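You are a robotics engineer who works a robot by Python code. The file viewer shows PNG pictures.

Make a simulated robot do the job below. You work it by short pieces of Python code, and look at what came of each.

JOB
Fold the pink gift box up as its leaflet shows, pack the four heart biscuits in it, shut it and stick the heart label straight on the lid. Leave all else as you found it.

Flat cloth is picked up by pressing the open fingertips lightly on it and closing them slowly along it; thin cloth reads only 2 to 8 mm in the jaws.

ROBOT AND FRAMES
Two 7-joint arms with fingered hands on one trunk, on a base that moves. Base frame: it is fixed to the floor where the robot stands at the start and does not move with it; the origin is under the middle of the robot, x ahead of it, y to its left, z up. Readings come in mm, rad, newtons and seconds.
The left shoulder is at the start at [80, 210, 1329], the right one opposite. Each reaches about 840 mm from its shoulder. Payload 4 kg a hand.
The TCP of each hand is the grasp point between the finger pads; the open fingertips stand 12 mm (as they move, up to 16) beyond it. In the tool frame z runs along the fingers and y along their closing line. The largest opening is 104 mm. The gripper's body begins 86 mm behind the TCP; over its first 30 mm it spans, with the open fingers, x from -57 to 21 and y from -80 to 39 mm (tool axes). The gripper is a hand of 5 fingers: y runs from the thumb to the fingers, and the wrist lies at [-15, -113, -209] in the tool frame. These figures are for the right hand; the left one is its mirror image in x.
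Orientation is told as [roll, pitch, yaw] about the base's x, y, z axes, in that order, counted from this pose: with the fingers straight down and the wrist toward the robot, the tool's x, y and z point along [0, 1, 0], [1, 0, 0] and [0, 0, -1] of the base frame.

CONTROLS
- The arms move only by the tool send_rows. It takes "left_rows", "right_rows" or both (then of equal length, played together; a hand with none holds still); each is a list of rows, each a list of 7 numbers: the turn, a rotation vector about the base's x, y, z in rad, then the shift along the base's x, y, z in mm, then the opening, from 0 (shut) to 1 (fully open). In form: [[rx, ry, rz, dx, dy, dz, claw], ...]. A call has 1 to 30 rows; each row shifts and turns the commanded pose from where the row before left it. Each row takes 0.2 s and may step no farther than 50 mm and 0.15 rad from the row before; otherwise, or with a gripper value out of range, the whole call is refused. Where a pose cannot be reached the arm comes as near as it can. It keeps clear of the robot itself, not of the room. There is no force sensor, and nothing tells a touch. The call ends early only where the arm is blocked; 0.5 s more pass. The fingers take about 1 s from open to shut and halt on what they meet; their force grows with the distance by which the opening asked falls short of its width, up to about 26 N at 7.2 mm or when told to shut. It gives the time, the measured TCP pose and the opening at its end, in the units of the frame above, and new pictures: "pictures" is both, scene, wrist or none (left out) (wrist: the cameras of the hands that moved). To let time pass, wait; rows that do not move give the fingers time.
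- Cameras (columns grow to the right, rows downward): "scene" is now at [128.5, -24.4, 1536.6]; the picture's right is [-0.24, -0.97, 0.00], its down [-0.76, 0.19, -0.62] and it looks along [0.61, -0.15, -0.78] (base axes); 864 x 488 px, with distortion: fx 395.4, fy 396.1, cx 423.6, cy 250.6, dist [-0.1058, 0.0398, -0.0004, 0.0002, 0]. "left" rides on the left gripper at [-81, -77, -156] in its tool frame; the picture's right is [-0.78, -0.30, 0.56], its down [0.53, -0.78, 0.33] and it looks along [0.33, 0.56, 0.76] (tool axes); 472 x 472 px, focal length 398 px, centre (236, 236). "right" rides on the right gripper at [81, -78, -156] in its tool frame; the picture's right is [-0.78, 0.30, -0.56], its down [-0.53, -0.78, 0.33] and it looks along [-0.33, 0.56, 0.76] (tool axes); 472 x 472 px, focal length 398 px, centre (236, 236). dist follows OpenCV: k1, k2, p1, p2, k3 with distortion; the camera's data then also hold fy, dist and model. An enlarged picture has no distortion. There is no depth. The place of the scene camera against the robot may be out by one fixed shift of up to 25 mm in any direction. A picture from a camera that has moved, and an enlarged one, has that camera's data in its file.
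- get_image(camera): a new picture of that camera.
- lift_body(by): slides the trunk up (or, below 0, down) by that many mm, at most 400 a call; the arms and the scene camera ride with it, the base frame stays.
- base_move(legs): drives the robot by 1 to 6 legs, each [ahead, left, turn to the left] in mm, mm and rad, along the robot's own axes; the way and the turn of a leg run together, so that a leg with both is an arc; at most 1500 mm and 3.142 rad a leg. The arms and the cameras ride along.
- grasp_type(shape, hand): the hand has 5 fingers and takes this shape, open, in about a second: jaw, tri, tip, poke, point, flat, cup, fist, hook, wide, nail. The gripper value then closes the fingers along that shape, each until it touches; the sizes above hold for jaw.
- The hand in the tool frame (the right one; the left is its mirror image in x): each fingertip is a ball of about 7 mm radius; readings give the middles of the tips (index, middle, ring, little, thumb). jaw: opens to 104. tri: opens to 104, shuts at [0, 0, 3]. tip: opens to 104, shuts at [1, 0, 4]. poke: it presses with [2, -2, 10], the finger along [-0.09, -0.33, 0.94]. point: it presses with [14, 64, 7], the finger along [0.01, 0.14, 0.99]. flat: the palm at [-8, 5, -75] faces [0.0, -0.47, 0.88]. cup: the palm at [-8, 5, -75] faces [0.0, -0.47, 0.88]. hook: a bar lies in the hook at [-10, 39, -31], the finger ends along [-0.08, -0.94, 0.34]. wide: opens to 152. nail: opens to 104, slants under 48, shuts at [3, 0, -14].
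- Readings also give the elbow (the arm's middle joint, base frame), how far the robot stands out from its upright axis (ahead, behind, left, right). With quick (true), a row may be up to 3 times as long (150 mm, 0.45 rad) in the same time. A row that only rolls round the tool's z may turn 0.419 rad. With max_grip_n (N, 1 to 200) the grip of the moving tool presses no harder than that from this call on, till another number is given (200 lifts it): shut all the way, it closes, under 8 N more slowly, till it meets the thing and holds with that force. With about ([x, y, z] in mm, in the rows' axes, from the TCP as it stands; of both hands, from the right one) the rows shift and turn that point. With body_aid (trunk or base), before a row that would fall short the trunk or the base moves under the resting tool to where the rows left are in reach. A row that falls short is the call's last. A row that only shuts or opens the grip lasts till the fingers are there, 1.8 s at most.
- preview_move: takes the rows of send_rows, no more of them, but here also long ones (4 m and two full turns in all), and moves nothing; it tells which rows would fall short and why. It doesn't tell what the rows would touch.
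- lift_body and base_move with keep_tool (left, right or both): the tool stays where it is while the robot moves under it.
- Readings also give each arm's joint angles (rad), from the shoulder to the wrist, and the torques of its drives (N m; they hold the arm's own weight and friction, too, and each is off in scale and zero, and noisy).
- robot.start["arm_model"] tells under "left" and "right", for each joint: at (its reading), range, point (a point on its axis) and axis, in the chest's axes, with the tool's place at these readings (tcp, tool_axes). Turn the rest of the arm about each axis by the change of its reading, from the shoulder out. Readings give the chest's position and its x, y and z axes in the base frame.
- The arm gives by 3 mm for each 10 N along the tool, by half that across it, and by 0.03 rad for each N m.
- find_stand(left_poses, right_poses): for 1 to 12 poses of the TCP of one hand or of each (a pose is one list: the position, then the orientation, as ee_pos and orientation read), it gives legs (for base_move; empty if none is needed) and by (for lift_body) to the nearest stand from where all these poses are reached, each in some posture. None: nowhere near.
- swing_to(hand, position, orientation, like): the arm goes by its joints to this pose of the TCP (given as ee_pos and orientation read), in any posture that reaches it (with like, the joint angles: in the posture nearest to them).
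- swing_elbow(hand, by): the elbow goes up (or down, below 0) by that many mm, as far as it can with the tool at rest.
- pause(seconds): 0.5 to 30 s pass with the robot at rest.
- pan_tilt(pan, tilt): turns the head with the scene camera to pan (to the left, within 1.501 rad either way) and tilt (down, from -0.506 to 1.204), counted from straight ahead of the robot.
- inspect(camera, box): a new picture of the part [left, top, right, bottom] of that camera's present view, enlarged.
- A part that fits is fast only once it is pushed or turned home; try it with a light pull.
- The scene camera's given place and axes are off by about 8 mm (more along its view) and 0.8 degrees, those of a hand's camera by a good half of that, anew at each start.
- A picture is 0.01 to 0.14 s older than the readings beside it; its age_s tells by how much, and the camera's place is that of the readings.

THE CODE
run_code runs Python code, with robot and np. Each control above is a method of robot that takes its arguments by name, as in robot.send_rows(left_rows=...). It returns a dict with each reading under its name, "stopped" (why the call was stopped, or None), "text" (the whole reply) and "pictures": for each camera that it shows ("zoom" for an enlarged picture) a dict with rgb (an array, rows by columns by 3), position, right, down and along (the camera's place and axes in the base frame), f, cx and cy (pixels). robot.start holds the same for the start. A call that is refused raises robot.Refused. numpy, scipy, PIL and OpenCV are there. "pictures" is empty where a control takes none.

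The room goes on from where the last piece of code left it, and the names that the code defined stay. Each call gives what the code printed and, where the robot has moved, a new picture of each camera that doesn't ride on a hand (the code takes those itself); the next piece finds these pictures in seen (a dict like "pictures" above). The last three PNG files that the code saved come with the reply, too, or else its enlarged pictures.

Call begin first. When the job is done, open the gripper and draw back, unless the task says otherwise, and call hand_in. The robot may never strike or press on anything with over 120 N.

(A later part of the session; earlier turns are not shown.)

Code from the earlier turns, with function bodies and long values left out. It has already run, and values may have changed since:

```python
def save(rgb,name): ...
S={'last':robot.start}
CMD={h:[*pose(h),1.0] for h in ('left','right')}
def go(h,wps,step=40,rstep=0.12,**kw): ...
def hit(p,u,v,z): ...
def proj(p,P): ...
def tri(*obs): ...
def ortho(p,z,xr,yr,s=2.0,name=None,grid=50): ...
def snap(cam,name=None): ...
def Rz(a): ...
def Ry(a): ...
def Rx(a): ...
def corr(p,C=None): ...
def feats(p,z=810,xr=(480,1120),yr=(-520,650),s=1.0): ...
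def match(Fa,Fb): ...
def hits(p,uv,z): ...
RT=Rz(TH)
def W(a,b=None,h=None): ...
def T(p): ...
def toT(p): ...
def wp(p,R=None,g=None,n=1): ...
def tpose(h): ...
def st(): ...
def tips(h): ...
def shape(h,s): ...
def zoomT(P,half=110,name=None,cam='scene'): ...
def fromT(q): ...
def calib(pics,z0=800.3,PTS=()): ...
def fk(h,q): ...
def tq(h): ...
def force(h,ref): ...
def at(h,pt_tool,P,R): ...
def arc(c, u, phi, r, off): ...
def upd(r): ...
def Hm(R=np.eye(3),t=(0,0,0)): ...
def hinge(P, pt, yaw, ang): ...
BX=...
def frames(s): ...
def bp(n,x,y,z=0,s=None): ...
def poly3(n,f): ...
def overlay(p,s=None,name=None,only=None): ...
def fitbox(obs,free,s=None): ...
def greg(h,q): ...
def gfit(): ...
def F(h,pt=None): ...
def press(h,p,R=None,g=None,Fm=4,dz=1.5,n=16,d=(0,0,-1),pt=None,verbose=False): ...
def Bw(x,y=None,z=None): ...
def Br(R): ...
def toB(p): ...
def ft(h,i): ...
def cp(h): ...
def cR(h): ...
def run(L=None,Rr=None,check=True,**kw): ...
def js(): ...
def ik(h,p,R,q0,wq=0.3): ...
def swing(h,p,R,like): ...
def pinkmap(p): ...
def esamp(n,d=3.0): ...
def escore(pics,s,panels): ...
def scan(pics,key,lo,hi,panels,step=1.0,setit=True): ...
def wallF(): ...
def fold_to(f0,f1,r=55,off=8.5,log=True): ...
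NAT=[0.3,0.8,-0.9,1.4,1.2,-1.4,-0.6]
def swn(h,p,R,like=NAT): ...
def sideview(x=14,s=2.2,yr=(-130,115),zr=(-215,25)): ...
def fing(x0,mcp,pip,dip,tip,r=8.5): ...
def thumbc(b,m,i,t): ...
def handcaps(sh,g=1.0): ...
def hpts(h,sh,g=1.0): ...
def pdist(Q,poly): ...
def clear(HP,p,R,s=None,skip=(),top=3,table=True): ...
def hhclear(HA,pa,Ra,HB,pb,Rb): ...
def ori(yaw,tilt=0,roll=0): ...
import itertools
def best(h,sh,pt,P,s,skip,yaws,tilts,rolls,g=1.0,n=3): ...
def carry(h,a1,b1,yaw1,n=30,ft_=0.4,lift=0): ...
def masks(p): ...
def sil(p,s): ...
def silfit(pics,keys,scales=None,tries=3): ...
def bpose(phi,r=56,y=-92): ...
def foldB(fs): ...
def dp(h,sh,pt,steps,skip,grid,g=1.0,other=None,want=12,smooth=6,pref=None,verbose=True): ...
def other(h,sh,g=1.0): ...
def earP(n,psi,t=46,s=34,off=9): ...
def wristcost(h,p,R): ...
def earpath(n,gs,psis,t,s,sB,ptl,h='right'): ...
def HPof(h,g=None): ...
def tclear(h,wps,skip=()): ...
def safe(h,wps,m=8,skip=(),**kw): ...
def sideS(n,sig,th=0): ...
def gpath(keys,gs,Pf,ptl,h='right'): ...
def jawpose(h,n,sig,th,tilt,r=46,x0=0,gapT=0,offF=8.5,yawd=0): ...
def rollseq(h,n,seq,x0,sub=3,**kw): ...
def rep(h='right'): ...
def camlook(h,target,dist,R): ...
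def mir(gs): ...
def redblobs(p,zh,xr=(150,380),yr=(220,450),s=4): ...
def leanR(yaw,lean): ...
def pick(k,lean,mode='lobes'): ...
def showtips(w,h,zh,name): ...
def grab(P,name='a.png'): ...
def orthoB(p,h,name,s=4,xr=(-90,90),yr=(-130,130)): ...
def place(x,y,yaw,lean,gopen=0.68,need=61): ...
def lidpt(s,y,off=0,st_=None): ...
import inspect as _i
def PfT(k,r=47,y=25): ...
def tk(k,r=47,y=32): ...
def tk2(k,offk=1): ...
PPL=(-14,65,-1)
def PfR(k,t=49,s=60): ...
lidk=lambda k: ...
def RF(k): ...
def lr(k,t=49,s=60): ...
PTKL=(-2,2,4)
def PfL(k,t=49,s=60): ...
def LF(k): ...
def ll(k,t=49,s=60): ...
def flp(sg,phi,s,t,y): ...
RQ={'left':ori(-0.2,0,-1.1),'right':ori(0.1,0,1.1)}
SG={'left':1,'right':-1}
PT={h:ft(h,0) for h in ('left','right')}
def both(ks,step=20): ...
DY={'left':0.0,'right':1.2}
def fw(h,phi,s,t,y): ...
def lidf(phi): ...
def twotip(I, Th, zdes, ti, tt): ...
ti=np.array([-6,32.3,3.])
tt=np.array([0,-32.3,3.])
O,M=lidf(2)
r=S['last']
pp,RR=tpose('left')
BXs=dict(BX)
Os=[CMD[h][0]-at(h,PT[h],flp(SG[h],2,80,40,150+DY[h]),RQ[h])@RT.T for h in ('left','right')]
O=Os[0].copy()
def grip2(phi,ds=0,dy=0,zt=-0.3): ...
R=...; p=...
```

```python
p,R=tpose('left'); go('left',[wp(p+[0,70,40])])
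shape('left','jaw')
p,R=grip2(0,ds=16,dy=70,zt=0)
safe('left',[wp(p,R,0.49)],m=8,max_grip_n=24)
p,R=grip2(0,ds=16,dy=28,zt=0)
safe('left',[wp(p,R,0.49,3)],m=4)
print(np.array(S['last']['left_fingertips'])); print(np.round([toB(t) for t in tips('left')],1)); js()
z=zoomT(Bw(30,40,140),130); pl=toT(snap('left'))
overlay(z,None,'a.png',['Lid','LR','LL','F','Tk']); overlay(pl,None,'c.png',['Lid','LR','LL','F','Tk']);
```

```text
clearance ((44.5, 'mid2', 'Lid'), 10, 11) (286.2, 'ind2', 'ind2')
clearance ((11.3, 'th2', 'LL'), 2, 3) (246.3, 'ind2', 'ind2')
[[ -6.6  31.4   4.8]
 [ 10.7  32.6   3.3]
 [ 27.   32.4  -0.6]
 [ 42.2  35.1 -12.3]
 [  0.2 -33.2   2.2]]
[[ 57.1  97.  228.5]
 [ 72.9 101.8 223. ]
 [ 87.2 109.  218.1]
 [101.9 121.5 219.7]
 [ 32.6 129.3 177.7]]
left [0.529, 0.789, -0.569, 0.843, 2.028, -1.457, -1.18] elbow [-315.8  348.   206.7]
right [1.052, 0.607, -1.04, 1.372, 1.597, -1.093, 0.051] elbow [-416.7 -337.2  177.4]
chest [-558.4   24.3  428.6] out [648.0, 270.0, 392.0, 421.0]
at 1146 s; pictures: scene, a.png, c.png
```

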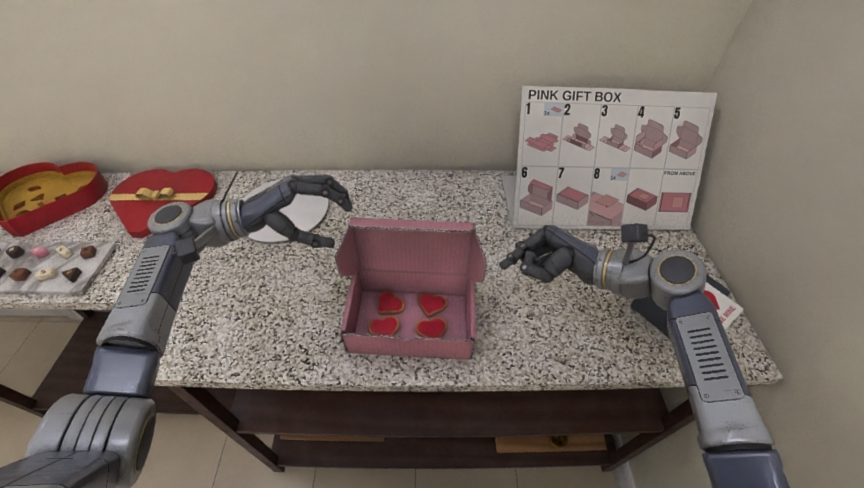

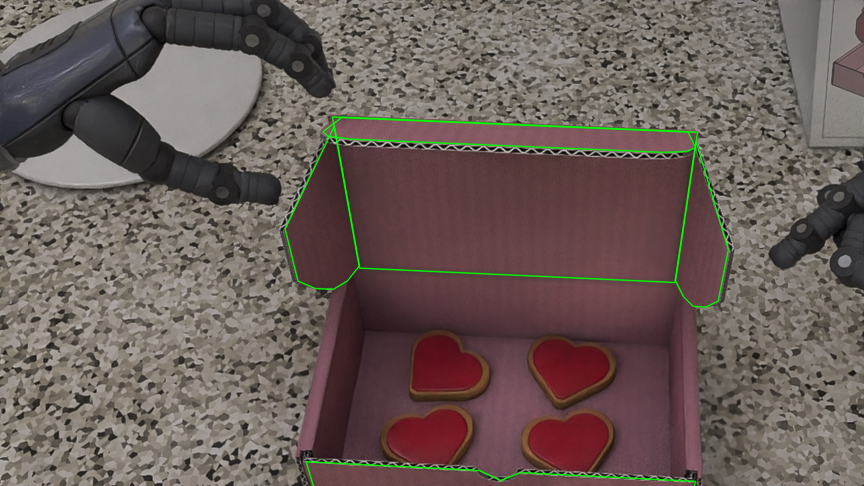

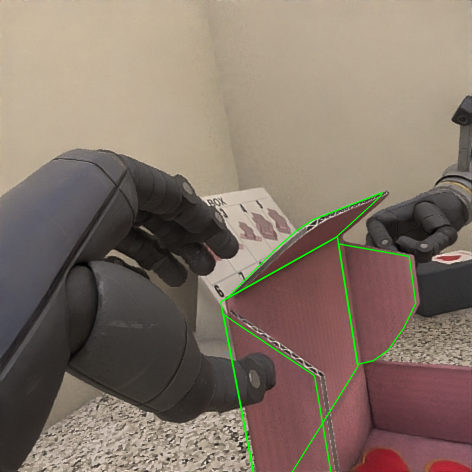

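```python
BX['Tk']=57; DY={'left':0.0,'right':0.0}
def both2(ks):
    # ks: (phi, ds, dy)
    L=[];Rr=[]
    for phi,ds,dy in ks:
        p,R=grip2(phi,ds,dy,0); L.append((W(p),RT@R,0.49))
        w=fw('right',phi,80+ds*0.5,35,104.5+dy); Rr.append((w[0],w[1],1.0))
    return run(L,Rr)
go('right',[fw('right',0,83,35,132.5)])
both2([(0,7,28),(0,7,22),(0,7,16),(0,7,11),(0,7,6),(0,6,3),(0,6,0)])
rep('left'); rep('right')
z=zoomT(Bw(10,0,110),130,'a.png'); pl=toT(snap('left','c.png'))
```

```text
[ 56.6  70.5 217.3  72.5  75.2 211.9  32.1 103.7 165.2] [-0.8  1.9  0.7] 50.8
[  31.4 -102.3  151.8   35.7 -151.4  164.9   34.1 -139.   175.3] [-0.6 -1.9  0.4] 0.0
at 1149 s; pictures: scene, a.png, c.png
```

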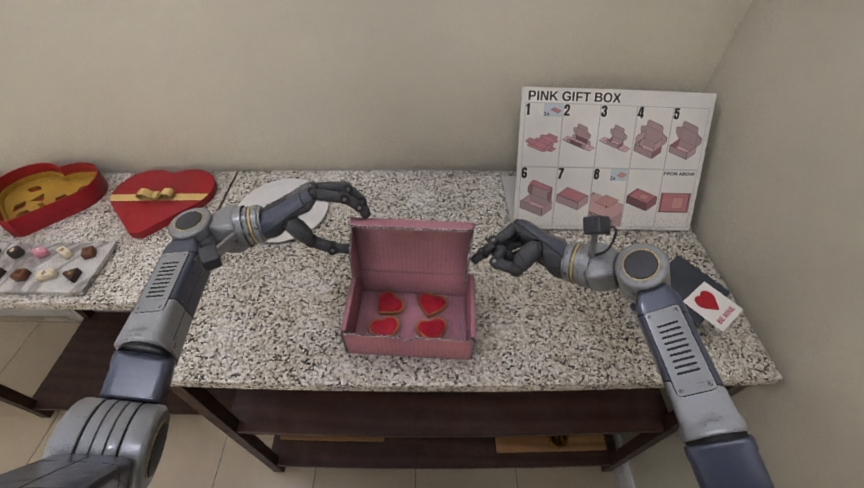

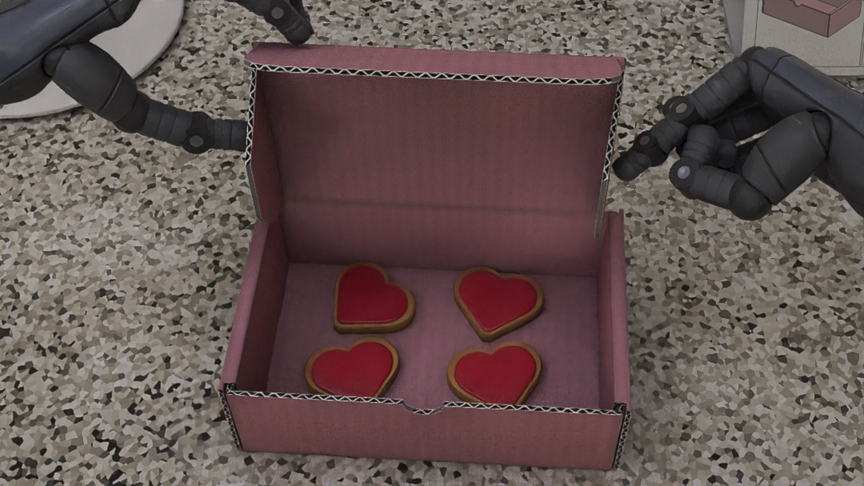

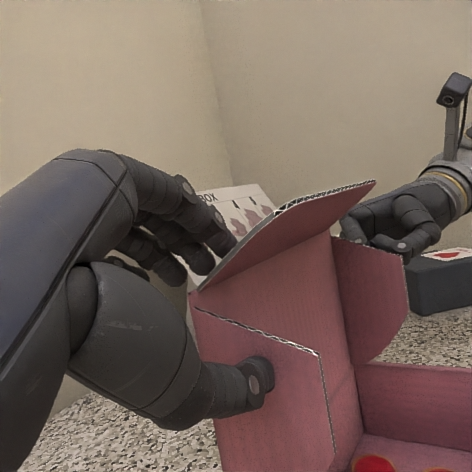

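```python
both2([(0,3,0),(2,1,0),(4,-0.5,0),(7,-2,0),(10,-3,0),(13,-4,0),(17,-5,0)])
rep('left'); rep('right')
z=zoomT(Bw(10,0,110),130); pl=toT(snap('left')); pr=toT(snap('right'))
BX.update(Lid=16,LL=93,LR=96,Tk=66)
silfit([z,pl,pr],['a','b','yaw','Lid','Tk'],[2,2,1,3,4])
overlay(z,None,'a.png',['Lid','LR','LL','F','Tk']); overlay(pl,None,'c.png',['Lid','LR','LL','F','Tk']); save(z['rgb'],'b.png')
```

```text
[ 17.9  69.7 204.4  35.4  75.3 200.2   8.7 102.8 143.7] [-0.4  2.3  3.9] 52.5
[  11.2 -102.8  133.4   14.3 -151.7  147.2   12.6 -139.3  157.6] [-0.6 -2.  -0.7] 0.0
{'a': -39.5, 'b': 23.6, 'yaw': -3.8, 'Lid': 16.7, 'Tk': 61.2}
at 1151 s; pictures: scene, a.png, c.png, b.png
```

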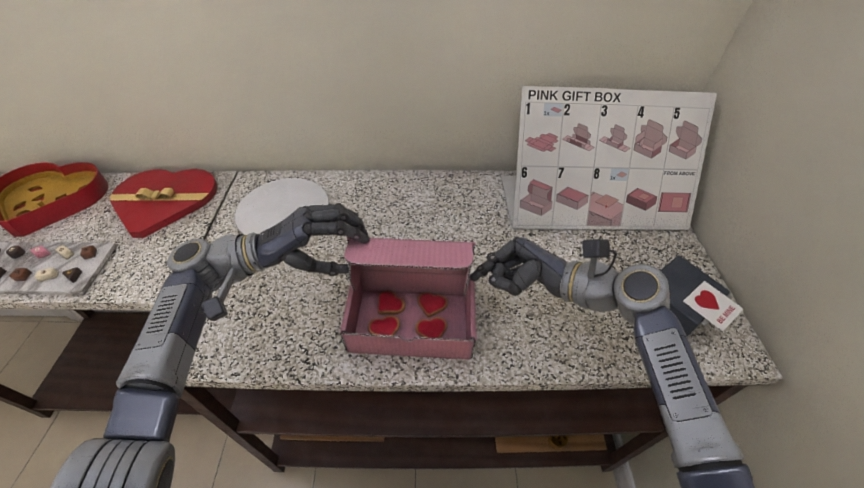

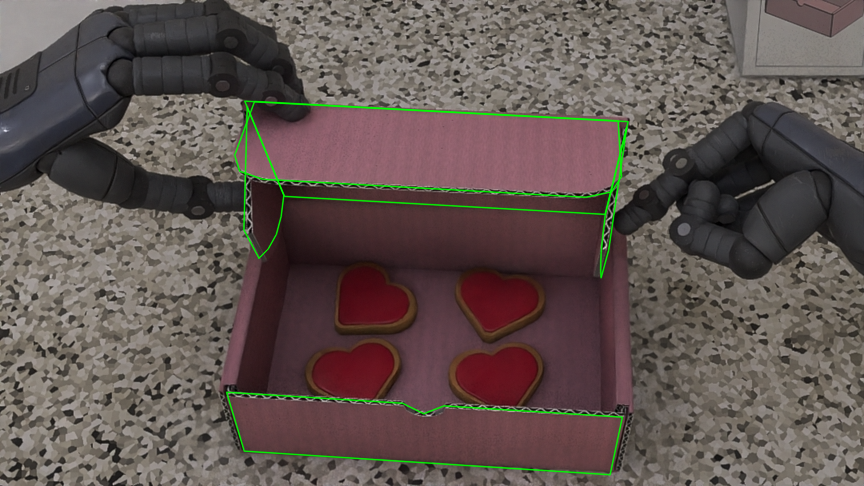

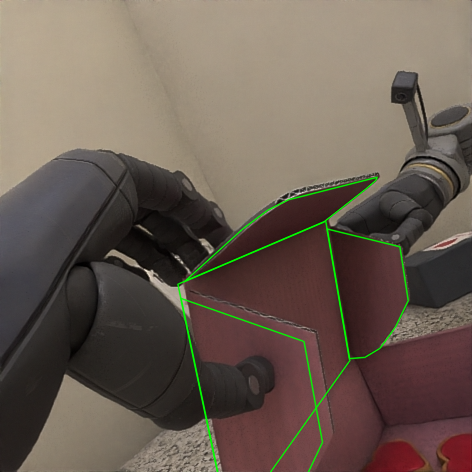

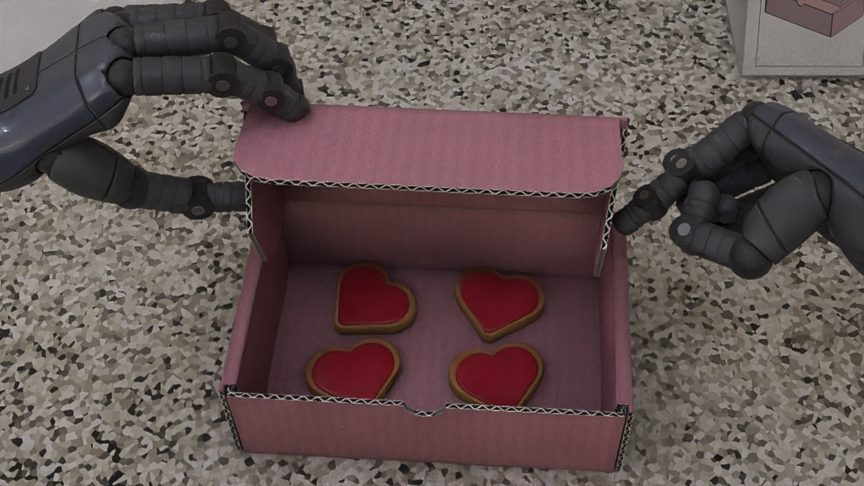

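```python
BX.update(a=-40.4,b=22.6,yaw=-3.0)
both2([(20,-5.5,0.3),(23,-5.5,0.5),(26,-5.5,0.5),(29,-5.5,0.5),(32,-5.5,0.5),(35,-5.5,0.5)])
rep('left'); rep('right')
z=zoomT(Bw(0,0,100),130,'a.png'); pl=toT(snap('left','c.png')); pr=toT(snap('right','b.png'))
```

```text
[-19.2  69.8 178.4  -3.4  73.8 182.5 -10.5 100.7 121.5] [-2.4  1.2  4.8] 50.5
[  -2.5 -102.7  111.4   -1.  -152.7  125.    -2.7 -140.3  135.4] [-0.6 -1.7 -1.3] 0.0
at 1153 s; pictures: scene, a.png, c.png, b.png
```

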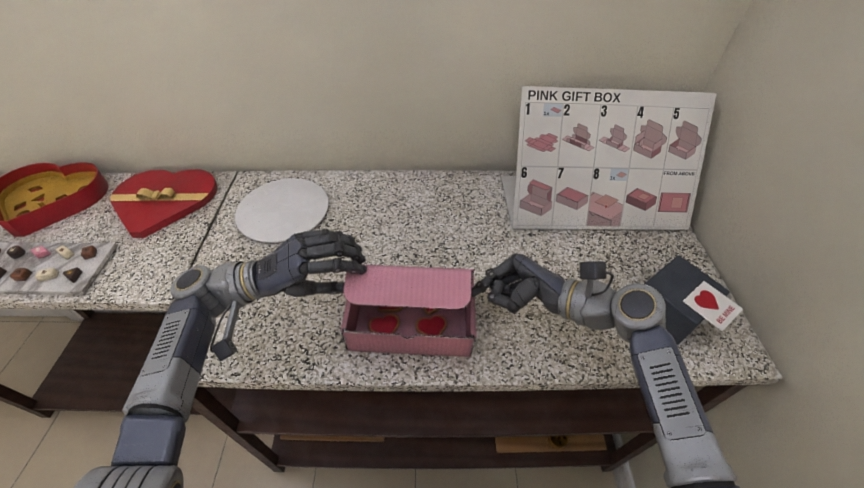

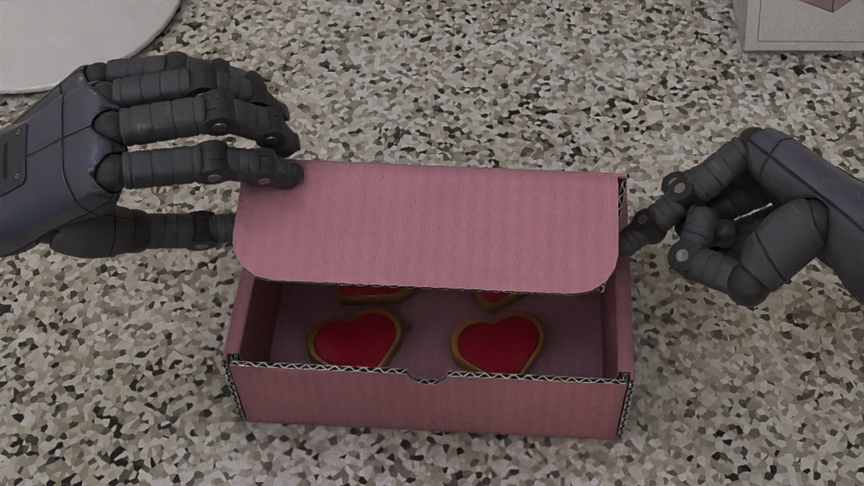

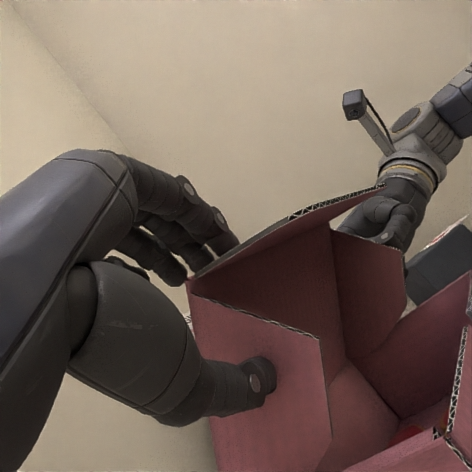

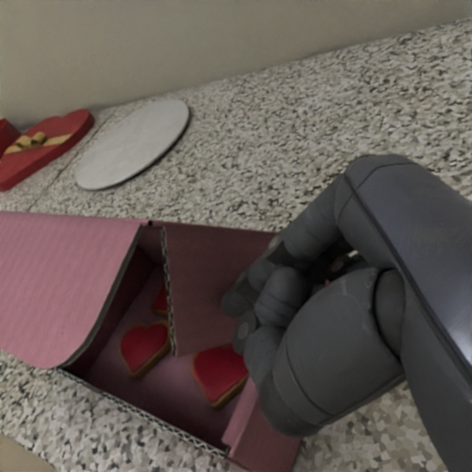

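```python
both2([(38,-5,0.7),(41,-4.5,0.7),(44,-4,0.7),(47,-3.5,0.7),(50,-3,0.7)])
rep('left'); rep('right'); js()
z=zoomT(Bw(0,0,100),130); pl=toT(snap('left','c.png')); pr=toT(snap('right','b.png'))
BX.update(Lid=50,Tk=66,LL=94,LR=95)
silfit([z,pl,pr],['a','b','yaw','Lid','Tk'],[2,2,1,3,4])
overlay(z,None,'a.png',['Lid','F','Tk','SL2','SR2']);
```

```text
[-43.9  71.2 150.7 -29.7  75.2 158.7 -21.5 102.6  99.6] [-0.3  2.2  1.5] 49.6
[ -13.9 -103.8   93.1  -12.6 -153.8  106.7  -14.2 -141.4  117.1] [ 0.2 -1.8 -0.4] 0.0
left [0.553, 0.471, -0.489, 0.918, 2.026, -1.696, -2.21] elbow [-388.3  304.9  153.2]
right [1.161, 0.384, -1.162, 1.443, 1.468, -1.037, -0.033] elbow [-455.8 -289.8  147.6]
chest [-559.9   24.5  428.9] out [552.0, 270.0, 370.0, 371.0]
{'a': -32.2, 'b': 23.9, 'yaw': -3.3, 'Lid': 54.1, 'Tk': 57.7}
at 1156 s; pictures: scene, c.png, b.png, a.png
```

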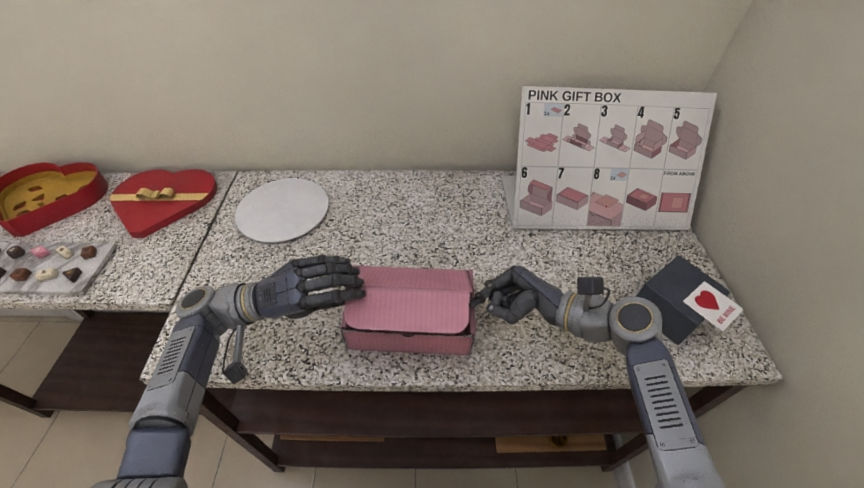

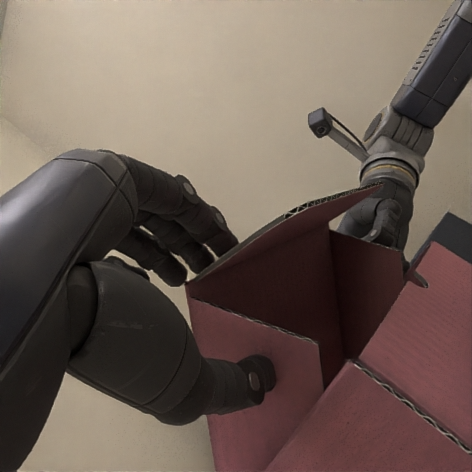

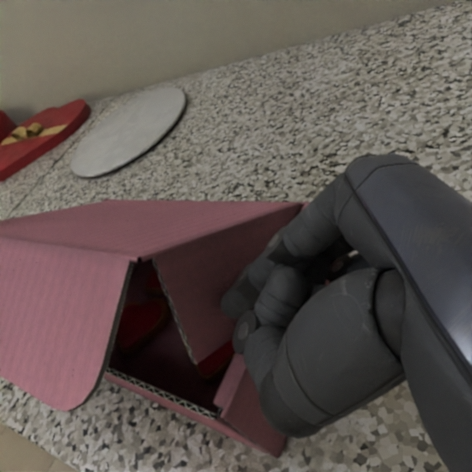

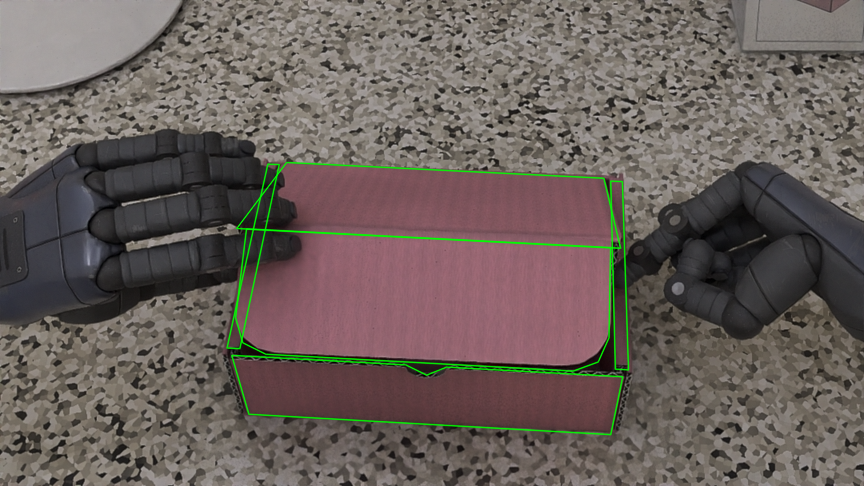

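```python
BXn=dict(BX); BX.update(a=-40.4,b=22.6,yaw=-3.0)
both2([(50,-3,4),(50,-2,8),(47,0,10),(44,3,12),(41,7,14),(38,12,17),(35,20,22),(32,30,40)])
BX.update(BXn)
rep('left'); rep('right')
z=zoomT(Bw(0,0,100),130); pl=toT(snap('left')); pr=toT(snap('right','b.png'))
BX.update(Lid=42,Tk=57,LL=88,LR=88)
silfit([z,pl,pr],['a','b','yaw','Lid','Tk'],[2,2,1,5,4])
overlay(z,None,'a.png',['Lid','F','Tk','SL2','SR2']); overlay(pl,None,'c.png',['Lid','F','Tk','LL','LR']);
```

```text
[-41.5 108.  209.5 -25.  112.2 211.9 -35.8 139.8 151.3] [-0.8  1.  -0. ] 50.5
[ -19.5 -144.1  131.1  -15.4 -193.1  143.7  -17.1 -180.7  154.1] [-0.2 -0.4 -0.2] 0.0
{'a': -32.0, 'b': 24.9, 'yaw': -3.0, 'Lid': 36.4, 'Tk': 55.8}
at 1158 s; pictures: scene, b.png, a.png, c.png
```

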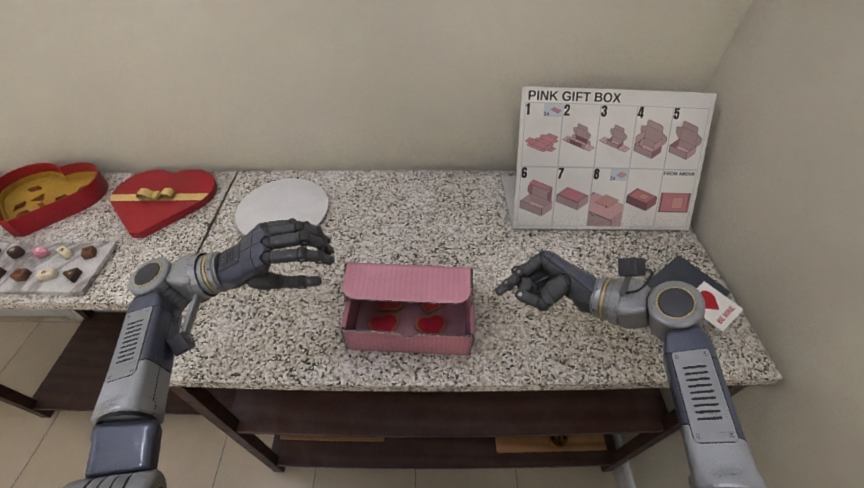

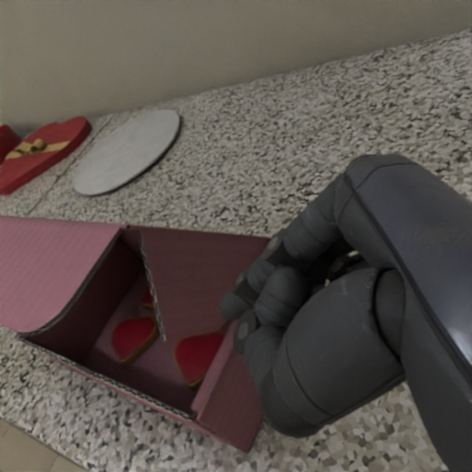

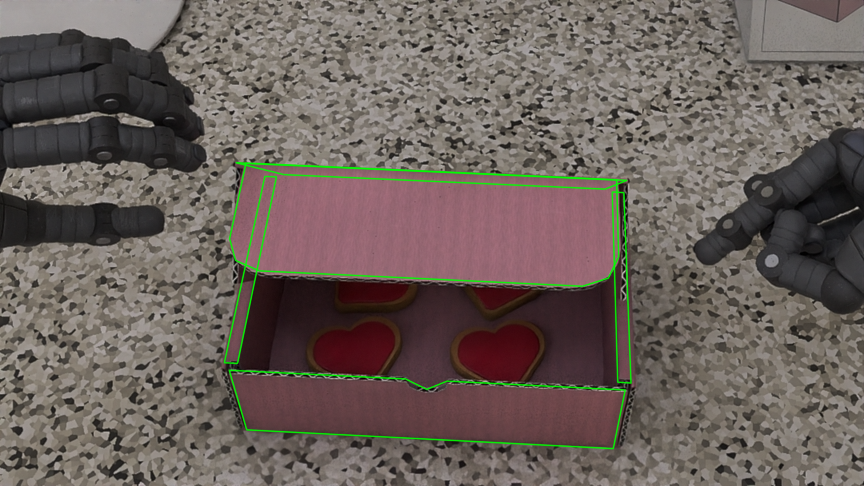

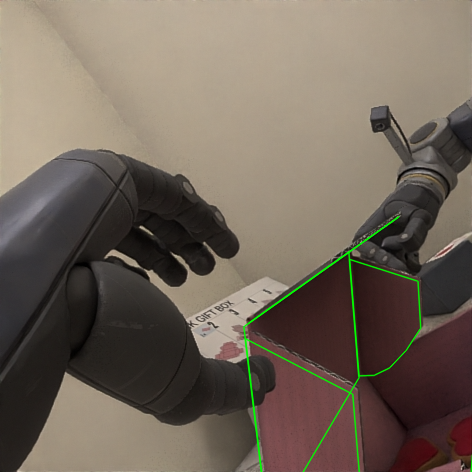

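```python
BX.update(LL=88,LR=88,Tk=56)
tiR=np.array([6,34.,3.5]); tmR=np.array([-11,34.,3.5]); ttR=np.array([0,-34.,3.])
def r2(phi,th,y0,r=42,off=8.5,dn=0,D=68.0,ti_=None,tt_=None):
    s_=dict(BX,Lid=phi,Tk=th)
    Th=bp('Tk',r,y0,-off,s_)
    ss=np.linspace(125,40,341); P=np.array([bp('Lid',40,y0,-off-dn,s_)])+np.outer(ss-40,frames(s_)['Lid'][:3,0])
    i=np.argmin(abs(np.linalg.norm(P-Th,axis=1)-D)); Fp=P[i]
    yv=(Fp-Th)/np.linalg.norm(Fp-Th); xv=Br(np.eye(3))[:,1]; zv=np.cross(xv,yv); R=np.c_[xv,yv,zv]
    return (Fp+Th)/2-R@[0,0,3.2],R,ss[i]
for y0 in (0,35,60):
    p,R,s_=r2(60,104,y0); OR=(hpts('right','jaw',0.52),p,R)
    for sh,pt in (('poke',PTKL),('point',PPL)):
        print(y0,sh,end=' ')
        dp('left',sh,pt,[(Bw(76,y0,48),dict(BX,Lid=50))],[('ind2','B')],[np.arange(-1.5,0.31,0.3),np.arange(-0.3,0.91,0.3),np.arange(-1.2,0.31,0.3)],other=OR,want=16,pref=np.array([-0.4,0.2,-0.6]))
for phi,th in ((36,56),(45,56),(54,56),(54,70),(54,85),(54,103),(62,103),(67,103)):
    p,R,s_=r2(phi,th,35)
    print(phi,th,round(s_),toB(p).round(),'tilt',round(float(np.arcsin(-R[2,1])),2),clear(hpts('right','jaw',0.52),p,R,dict(BX,Lid=phi,Tk=th),[('th2','Tk'),('ind2','Lid'),('mid2','Lid')],3),round(wristcost('right',p,R)))
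```

```text
0 poke 0 [0.0, 0.6, -0.3] ([(10.1, 'th1', 'Lid'), (10.4, 'th1', 'B')], 53.5, 11)
0 point 0 [-0.6, 0.6, -0.3] ([(5.4, 'th2', 'Lid'), (7.7, 'ind1', 'B')], 40.2, 1)
35 poke 0 [0.0, 0.6, -0.3] ([(10.1, 'th1', 'Lid'), (10.4, 'th1', 'B')], 53.5, 6)
35 point 0 [-0.6, 0.6, -0.3] ([(5.4, 'th2', 'Lid'), (7.7, 'ind1', 'B')], 40.2, 0)
60 poke 0 [0.0, 0.6, -0.3] ([(10.1, 'th1', 'Lid'), (10.4, 'th1', 'B')], 53.5, 3)
60 point 0 [-0.6, 0.6, -0.3] ([(5.4, 'th2', 'Lid'), (7.7, 'ind1', 'B')], 40.2, 0)
36 56 104 [-19.  35. 172.] tilt 0.34 [(2.8, 'ring2', 'Lid'), (17.8, 'ring2', 'Tk'), (48.3, 'ind2', 'LL')] 0
45 56 104 [-34.  35. 158.] tilt 0.18 [(2.8, 'ring2', 'Lid'), (17.8, 'ring2', 'Tk'), (48.3, 'ind2', 'LL')] 0
54 56 104 [-46.  35. 141.] tilt 0.02 [(2.8, 'ring2', 'Lid'), (17.8, 'ring2', 'Tk'), (48.3, 'ind2', 'LL')] 0
54 70 100 [-44.  35. 135.] tilt -0.1 [(2.6, 'ring2', 'Lid'), (20.2, 'ring2', 'Tk'), (48.3, 'ind2', 'LL')] 0
54 85 94 [-39.  35. 128.] tilt -0.19 [(2.3, 'ring2', 'Lid'), (20.4, 'th1', 'Tk'), (40.7, 'th2', 'F')] 0
54 103 83 [-30.  35. 120.] tilt -0.23 [(2.3, 'ring2', 'Lid'), (17.1, 'th1', 'Tk'), (31.7, 'th2', 'F')] 0
62 103 83 [-36.  35. 106.] tilt -0.37 [(2.3, 'ring2', 'Lid'), (13.1, 'th2', 'F'), (17.1, 'th1', 'Tk')] 0
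67 103 83 [-39.  35.  97.] tilt -0.46 [(1.4, 'th2', 'F'), (2.3, 'ring2', 'Lid'), (17.1, 'th1', 'Tk')] 0
at 1158 s; pictures: none, as the robot has not moved
```

```python
Y0=25
HPR=hpts('right','jaw',0.52); RPs=[r2(a_,b_,Y0,38)[:2] for a_,b_ in ((36,56),(54,56),(54,103),(67,103))]
HPL=hpts('left','poke'); res=[]
for g_ in itertools.product(np.arange(-0.6,0.61,0.2),np.arange(0.3,0.91,0.15),np.arange(-1.05,-0.1,0.15)):
    R=ori(*g_); p=at('left',PT['left'],Bw(76,Y0,48),R)
    c=clear(HPL,p,R,dict(BX,Lid=50),[('ind2','B')],1)[0]; wc=wristcost('left',p,R)
    if c[0]<8 or wc>12: continue
    q,e,el=ik('left',p,R,NAT); wr=p+R@[15,-113,-209]
    seg=wr+np.linspace(0,1,20)[:,None]*(el-wr)
    dmin=min((np.linalg.norm((pp+HPR[0]@RR.T)[:,None]-seg[None],axis=2)-HPR[1][:,None]).min() for pp,RR in RPs)-50
    res.append((round(min(c[0],13)+min(dmin,70)/10-wc/3-max(0,abs(q[5])-1.7)*20,1),np.round(g_,2).tolist(),c,round(wc),round(dmin),q.round(2).tolist()))
res.sort(reverse=True)
for r_ in res[:6]: print(r_)
```

```text
(np.float64(9.6), [0.0, 0.6, -0.45], (8.1, 'th1', 'Lid'), 0, 15, [0.05, 1.09, -0.85, 0.53, 1.05, -1.27, 0.53])
(np.float64(6.1), [0.0, 0.6, -0.3], (9.2, 'th1', 'Lid'), 8, -6, [-0.03, 1.17, -0.91, 0.43, 1.03, -1.3, 0.49])
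(np.float64(5.3), [0.2, 0.6, -0.15], (9.7, 'th1', 'Lid'), 7, -22, [-0.07, 1.18, -0.95, 0.44, 0.93, -1.34, 0.69])
at 1158 s; pictures: none, as the robot has not moved
```

```python
Y0=50
RPs=[r2(a_,b_,Y0,38)[:2] for a_,b_ in ((36,56),(54,56),(54,103),(67,103))]
for sh,pt in (('poke',PT['left']),('point',PPL)):
  HPL=hpts('left',sh); res=[]
  for yb in (75,85):
    for g_ in itertools.product(np.arange(-0.9,0.91,0.15),np.arange(0.0,0.91,0.3),np.arange(-1.35,-0.4,0.15)):
        R=ori(*g_); p=at('left',pt,Bw(76,yb,52),R); wc=wristcost('left',p,R)
        if wc>12: continue
        c=clear(HPL,p,R,dict(BX,Lid=50),[('ind2','B'),('ind2','BL')],1)[0]
        if c[0]<7: continue
        q,e,el=ik('left',p,R,NAT); wr=p+R@[15,-113,-209]
        seg=wr+np.linspace(0,1,20)[:,None]*(el-wr)
        dmin=min((np.linalg.norm((pp+HPR[0]@RR.T)[:,None]-seg[None],axis=2)-HPR[1][:,None]).min() for pp,RR in RPs)-50
        res.append((round(float(min(c[0],13)+min(dmin,70)/10-wc/3-max(0,abs(q[5])-1.7)*20),1),yb,np.round(g_,2).tolist(),c,round(wc),round(dmin),q.round(2).tolist()))
  res.sort(reverse=True); print(sh)
  for r_ in res[:5]: print(r_)
```

```text
poke
(13.9, 85, [0.0, 0.6, -0.45], (11.1, 'th1', 'Lid'), 0, 28, [0.17, 1.08, -0.84, 0.56, 1.05, -1.33, 0.44])
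(13.8, 85, [0.45, 0.9, -0.6], (8.9, 'mid1', 'SL'), 0, 49, [0.25, 0.99, -0.75, 0.63, 1.09, -1.36, 0.96])
(13.8, 85, [0.3, 0.9, -0.75], (8.1, 'th1', 'SL'), 0, 57, [0.27, 0.98, -0.73, 0.59, 1.17, -1.33, 0.84])
(13.6, 85, [0.0, 0.6, -0.6], (9.4, 'th1', 'LL'), 0, 42, [0.23, 1.02, -0.79, 0.62, 1.1, -1.29, 0.46])
(13.3, 85, [0.15, 0.6, -0.45], (10.3, 'th1', 'Lid'), 0, 30, [0.22, 1.02, -0.81, 0.7, 0.96, -1.32, 0.64])
point
(13.7, 85, [-0.45, 0.6, -0.75], (7.0, 'ind1', 'B'), 0, 67, [0.29, 1.06, -0.78, 0.56, 1.27, -1.54, 0.05])
(13.0, 85, [-0.45, 0.6, -0.6], (7.3, 'ind1', 'B'), 0, 57, [0.27, 1.09, -0.82, 0.6, 1.19, -1.55, 0.05])
(12.4, 75, [-0.45, 0.6, -0.6], (7.3, 'ind1', 'B'), 0, 51, [0.25, 1.08, -0.82, 0.61, 1.19, -1.54, 0.07])
(11.6, 85, [-0.45, 0.6, -0.45], (7.4, 'ind1', 'B'), 0, 42, [0.25, 1.11, -0.87, 0.65, 1.12, -1.55, 0.04])
(11.0, 75, [-0.45, 0.6, -0.45], (7.4, 'ind1', 'B'), 0, 36, [0.23, 1.11, -0.87, 0.66, 1.12, -1.55, 0.06])
at 1158 s; pictures: none, as the robot has not moved
```

```python
p,R=tpose('left'); go('left',[wp(p+[10,50,30])])
shape('left','poke')
RB=ori(0,0.6,-0.52); pB=at('left',PT['left'],Bw(78,85,52),RB)
safe('left',[wp(pB+[30,90,130],RB),wp(pB+[18,0,60]),wp(pB+[14,0,0])],m=8)
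rep('left'); js()
p,R=tpose('right'); safe('right',[wp(p+[-20,-30,110],ori(0.3,0,0.5))],m=8)
shape('right','jaw')
p,R,_=r2(36,56,Y0,38)
safe('right',[wp(p+[-10,-100,70],R,0.52)],m=8,max_grip_n=24)
print(np.array(S['last']['right_fingertips'])); js()
z=zoomT(Bw(0,0,100),130); pl=toT(snap('left')); pr=toT(snap('right'))
silfit([z,pl,pr],['a','b','yaw','Lid','Tk'],[2,2,1,3,4])
overlay(z,None,'a.png',['Lid','F','Tk','SL2','SR2']); overlay(pl,None,'c.png',['Lid','B','Tk','SL']); overlay(pr,None,'b.png',['Lid','F','Tk','SL2','SR2']);
```

```text
clearance ((16.9, 'ind2', 'B'), 34, 35) (242.5, 'ind2', 'ind2')
[ 94.4  82.   52.3 110.3 118.3  86.7 113.1 103.1  87.3] [-0.2  0.7  2.8] 0.0
left [0.166, 1.131, -0.906, 0.457, 1.203, -1.262, 0.41] elbow [-223.8  294.7  291.8]
right [1.215, 0.473, -1.133, 1.489, 1.522, -1.127, 0.026] elbow [-452.6 -311.7  159.4]
chest [-557.3   23.6  430.3] out [709.0, 270.0, 339.0, 410.0]
clearance ((43.4, 'ind2', 'LR'), 0, 8) (259.2, 'ind2', 'th1')
clearance ((46.1, 'mid2', 'Lid'), 7, 9) (134.9, 'ind0', 'cam0')
[[  5.4  32.3   4.1]
 [-10.7  33.1   3.7]
 [-26.8  35.7  -0.3]
 [-43.   37.6 -13. ]
 [  0.1 -30.9   2.8]]
left [0.171, 1.126, -0.908, 0.469, 1.199, -1.262, 0.415] elbow [-225.4  294.2  288.3]
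right [0.309, 1.447, -1.244, 1.424, 1.154, -1.756, 1.072] elbow [-202.3 -294.   387.8]
chest [-558.    25.1  431.3] out [708.0, 270.0, 341.0, 391.0]
{'a': -32.3, 'b': 24.4, 'yaw': -3.0, 'Lid': 36.2, 'Tk': 47.0}
at 1170 s; pictures: scene, a.png, c.png, b.png
```

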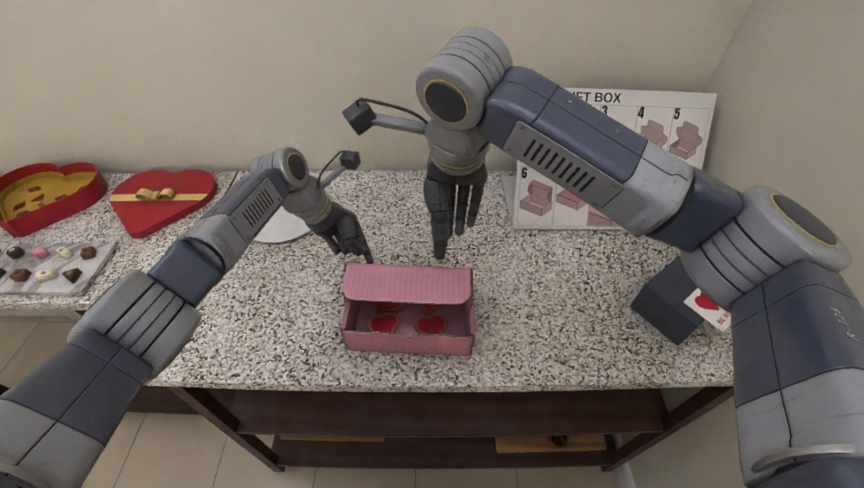

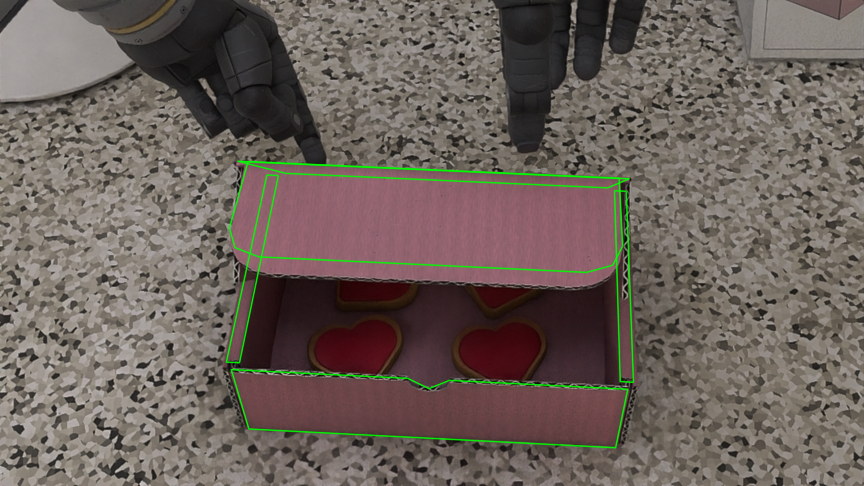

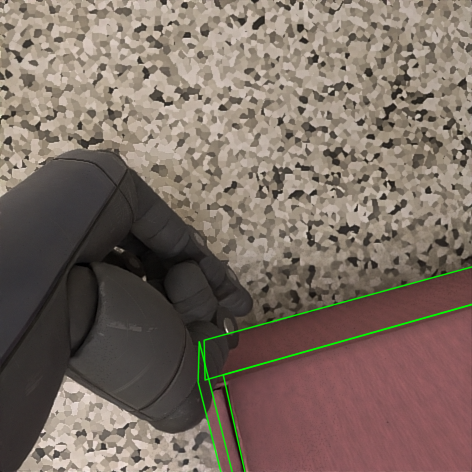

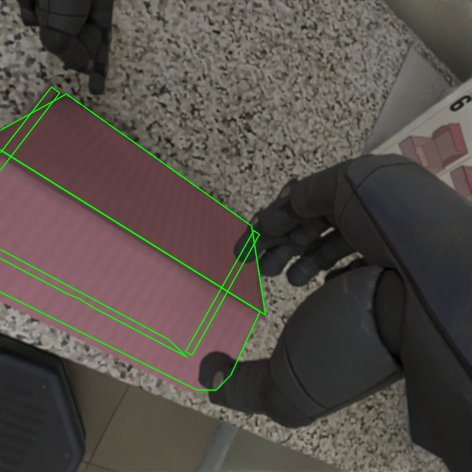

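```python
BX['Tk']=56; Y0=52
def r3(phi,th,dn=0,r=38,off=8.5):
    p,R,s_=r2(phi,th,Y0,r,off,dn,D=63.8); return wp(p-R@[0,0.9,0.1],R)
go('left',[wp(pB+[-3,2,0],None,None,3)]); rep('left')
w=r3(33,50,4); 
p=T(w[0]); R=RT.T@w[1]
safe('right',[wp(p+[0,0,30],R),w],m=2)
rep('right')
go('right',[r3(a_,52) for a_ in (36,39,42,45,48,51,54)])
rep('right'); rep('left')
z=zoomT(Bw(0,0,100),130); pl=toT(snap('left')); pr=toT(snap('right'))
BX.update(Lid=53,Tk=56)
silfit([z,pl,pr],['a','b','yaw','Lid'],[2,2,1,3])
overlay(z,None,'a.png',['Lid','F','Tk','SL2','SR2']); overlay(pr,None,'b.png',['Lid','F','Tk','SL2','SR2']);
```

```text
[ 75.7  84.7  53.6  91.5 121.   88.   94.3 105.8  88.6] [0.3 0.6 1.8] 0.0
clearance ((10.1, 'mid2', 'Lid'), 10, 11) (38.8, 'ind0', 'cam0')
[ 20.   59.1 166.1  18.6  42.3 165.1 -44.3  54.6 193. ] [-0.8 -0.3  0.9] 53.2
[-12.2  60.6 138.2 -11.8  44.2 137.3 -81.7  55.6 143.7] [ 0.1 -1.2  2.6] 54.1
[ 75.7  85.   53.9  91.6 121.3  88.3  94.4 106.1  88.9] [-0.   1.1  2.2] 0.0
{'a': -35.6, 'b': 25.8, 'yaw': -2.1, 'Lid': 55.2}
at 1174 s; pictures: scene, a.png, b.png
```

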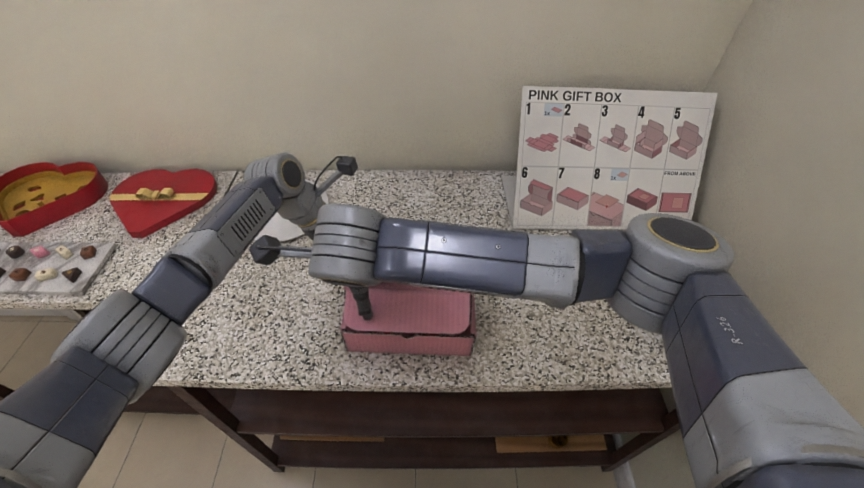

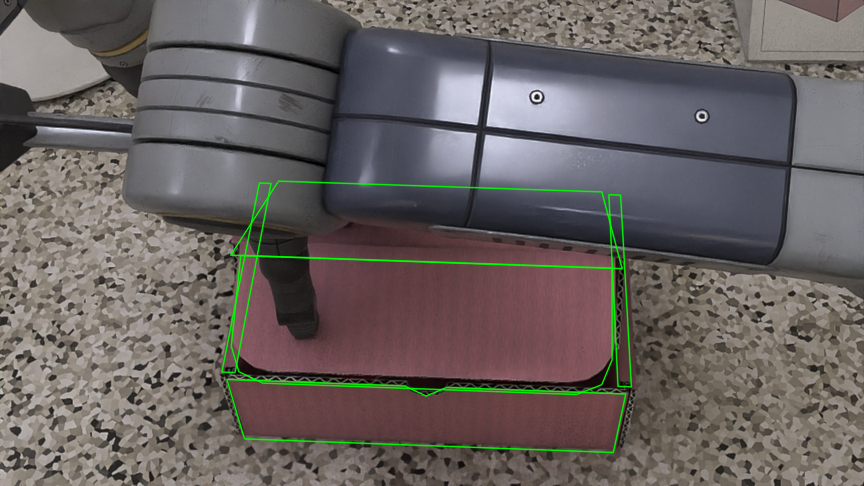

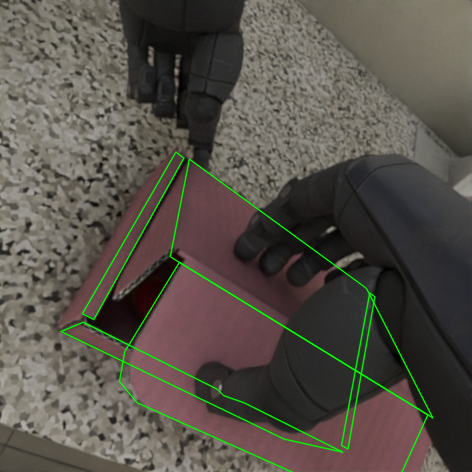

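```python
BX.update(a=-32.3,b=24.4,yaw=-3.0)
def lidang(tipB,off=7.9):
    dx=67-tipB[0]; dh=tipB[2]-69.4; return np.degrees(np.arctan2(dx,dh)+np.arcsin(off/np.hypot(dx,dh)))
def tkang(tipT,phi,off=7.9):
    l=np.linalg.solve(frames(dict(BX,Lid=phi))['Lid'],np.r_[tipT,1])[:3]; ds=l[0]-129; t=l[2]
    return np.degrees(np.arctan2(t,ds)+np.arcsin(off/np.hypot(ds,t))),np.sqrt(ds*ds+t*t-off*off)
tp=tips('right'); ph=max(lidang(toB(tp[0])),lidang(toB(tp[1]))); print(ph,tkang(tp[4],ph),np.array(S['last']['right_fingertips']))
BX['Lid']=round(ph,1)
overlay(z,None,'a.png',['Lid','F','Tk','SL2','SR2']); overlay(pr,None,'b.png',['Lid','F','Tk','SL2','SR2']); overlay(pl,None,'c.png',['Lid','B','SL']);
```

```text
53.61012616213761 (np.float64(48.82345966453153), np.float64(43.68764362264838)) [[  5.8  34.2   3.1]
 [-10.6  34.7   4. ]
 [-26.8  35.7  -0.3]
 [-43.   37.6 -13. ]
 [  0.9 -35.5   2.5]]
at 1174 s; pictures: a.png, b.png, c.png
```

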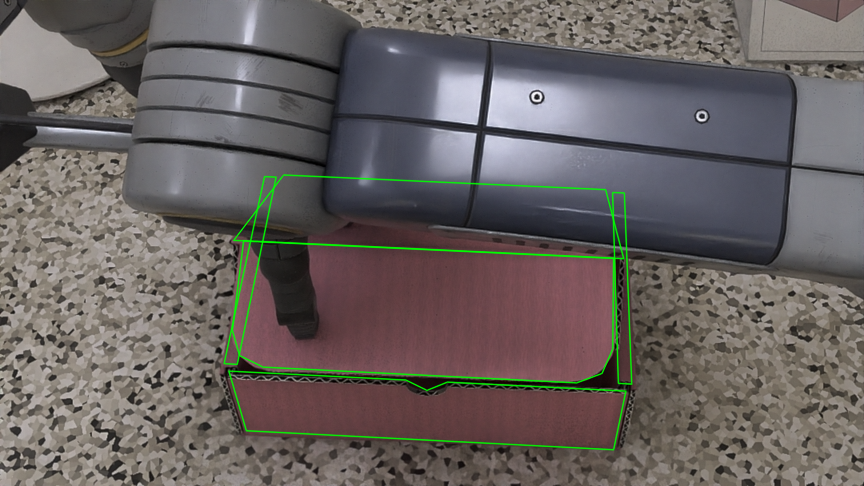

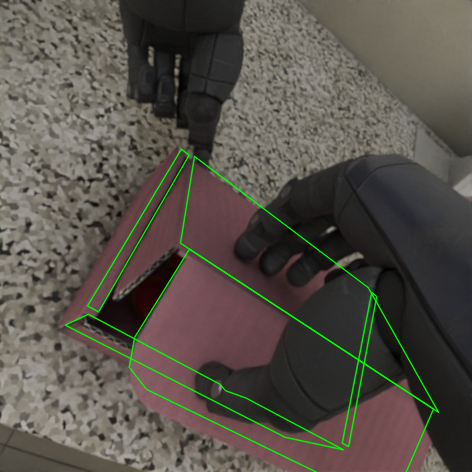

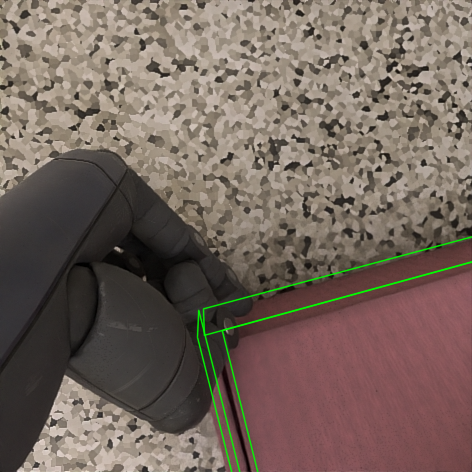

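```python
def r3(phi,th,dn=0,r=38,off=8.0):
    p,R,s_=r2(phi,th,Y0,r,off,dn,D=69.3); return wp(p-R@[0,-0.5,0.1],R)
go('right',[r3(54,t_) for t_ in (54,60,66,72,78,84,90,95)])
def state():
    tp=tips('right'); ph=max(lidang(toB(tp[0])),lidang(toB(tp[1]))); th=tkang(tp[4],ph); print('phi %.1f tk %.1f r %.1f'%(ph,*th), 'F',F('right'),'left tip',toB(tips('left')[0]),F('left')); return ph,th[0]
ph,th=state(); BX.update(Lid=round(ph,1),Tk=round(th,1))
z=zoomT(Bw(-30,0,80),130); pl=toT(snap('left')); pr=toT(snap('right'))
overlay(z,None,'a.png',['Lid','F','Tk','SL2','SR2']); overlay(pr,None,'b.png',['Lid','F','Tk','SL2','SR2']); overlay(pl,None,'c.png',['Lid','B','SL']);
```

```text
phi 54.1 tk 89.3 r 37.3 F [-4.7  0.3  3. ] left tip [76.3 86.6 52.8] [1.5 0.6 2.3]
at 1176 s; pictures: scene, a.png, b.png, c.png
```

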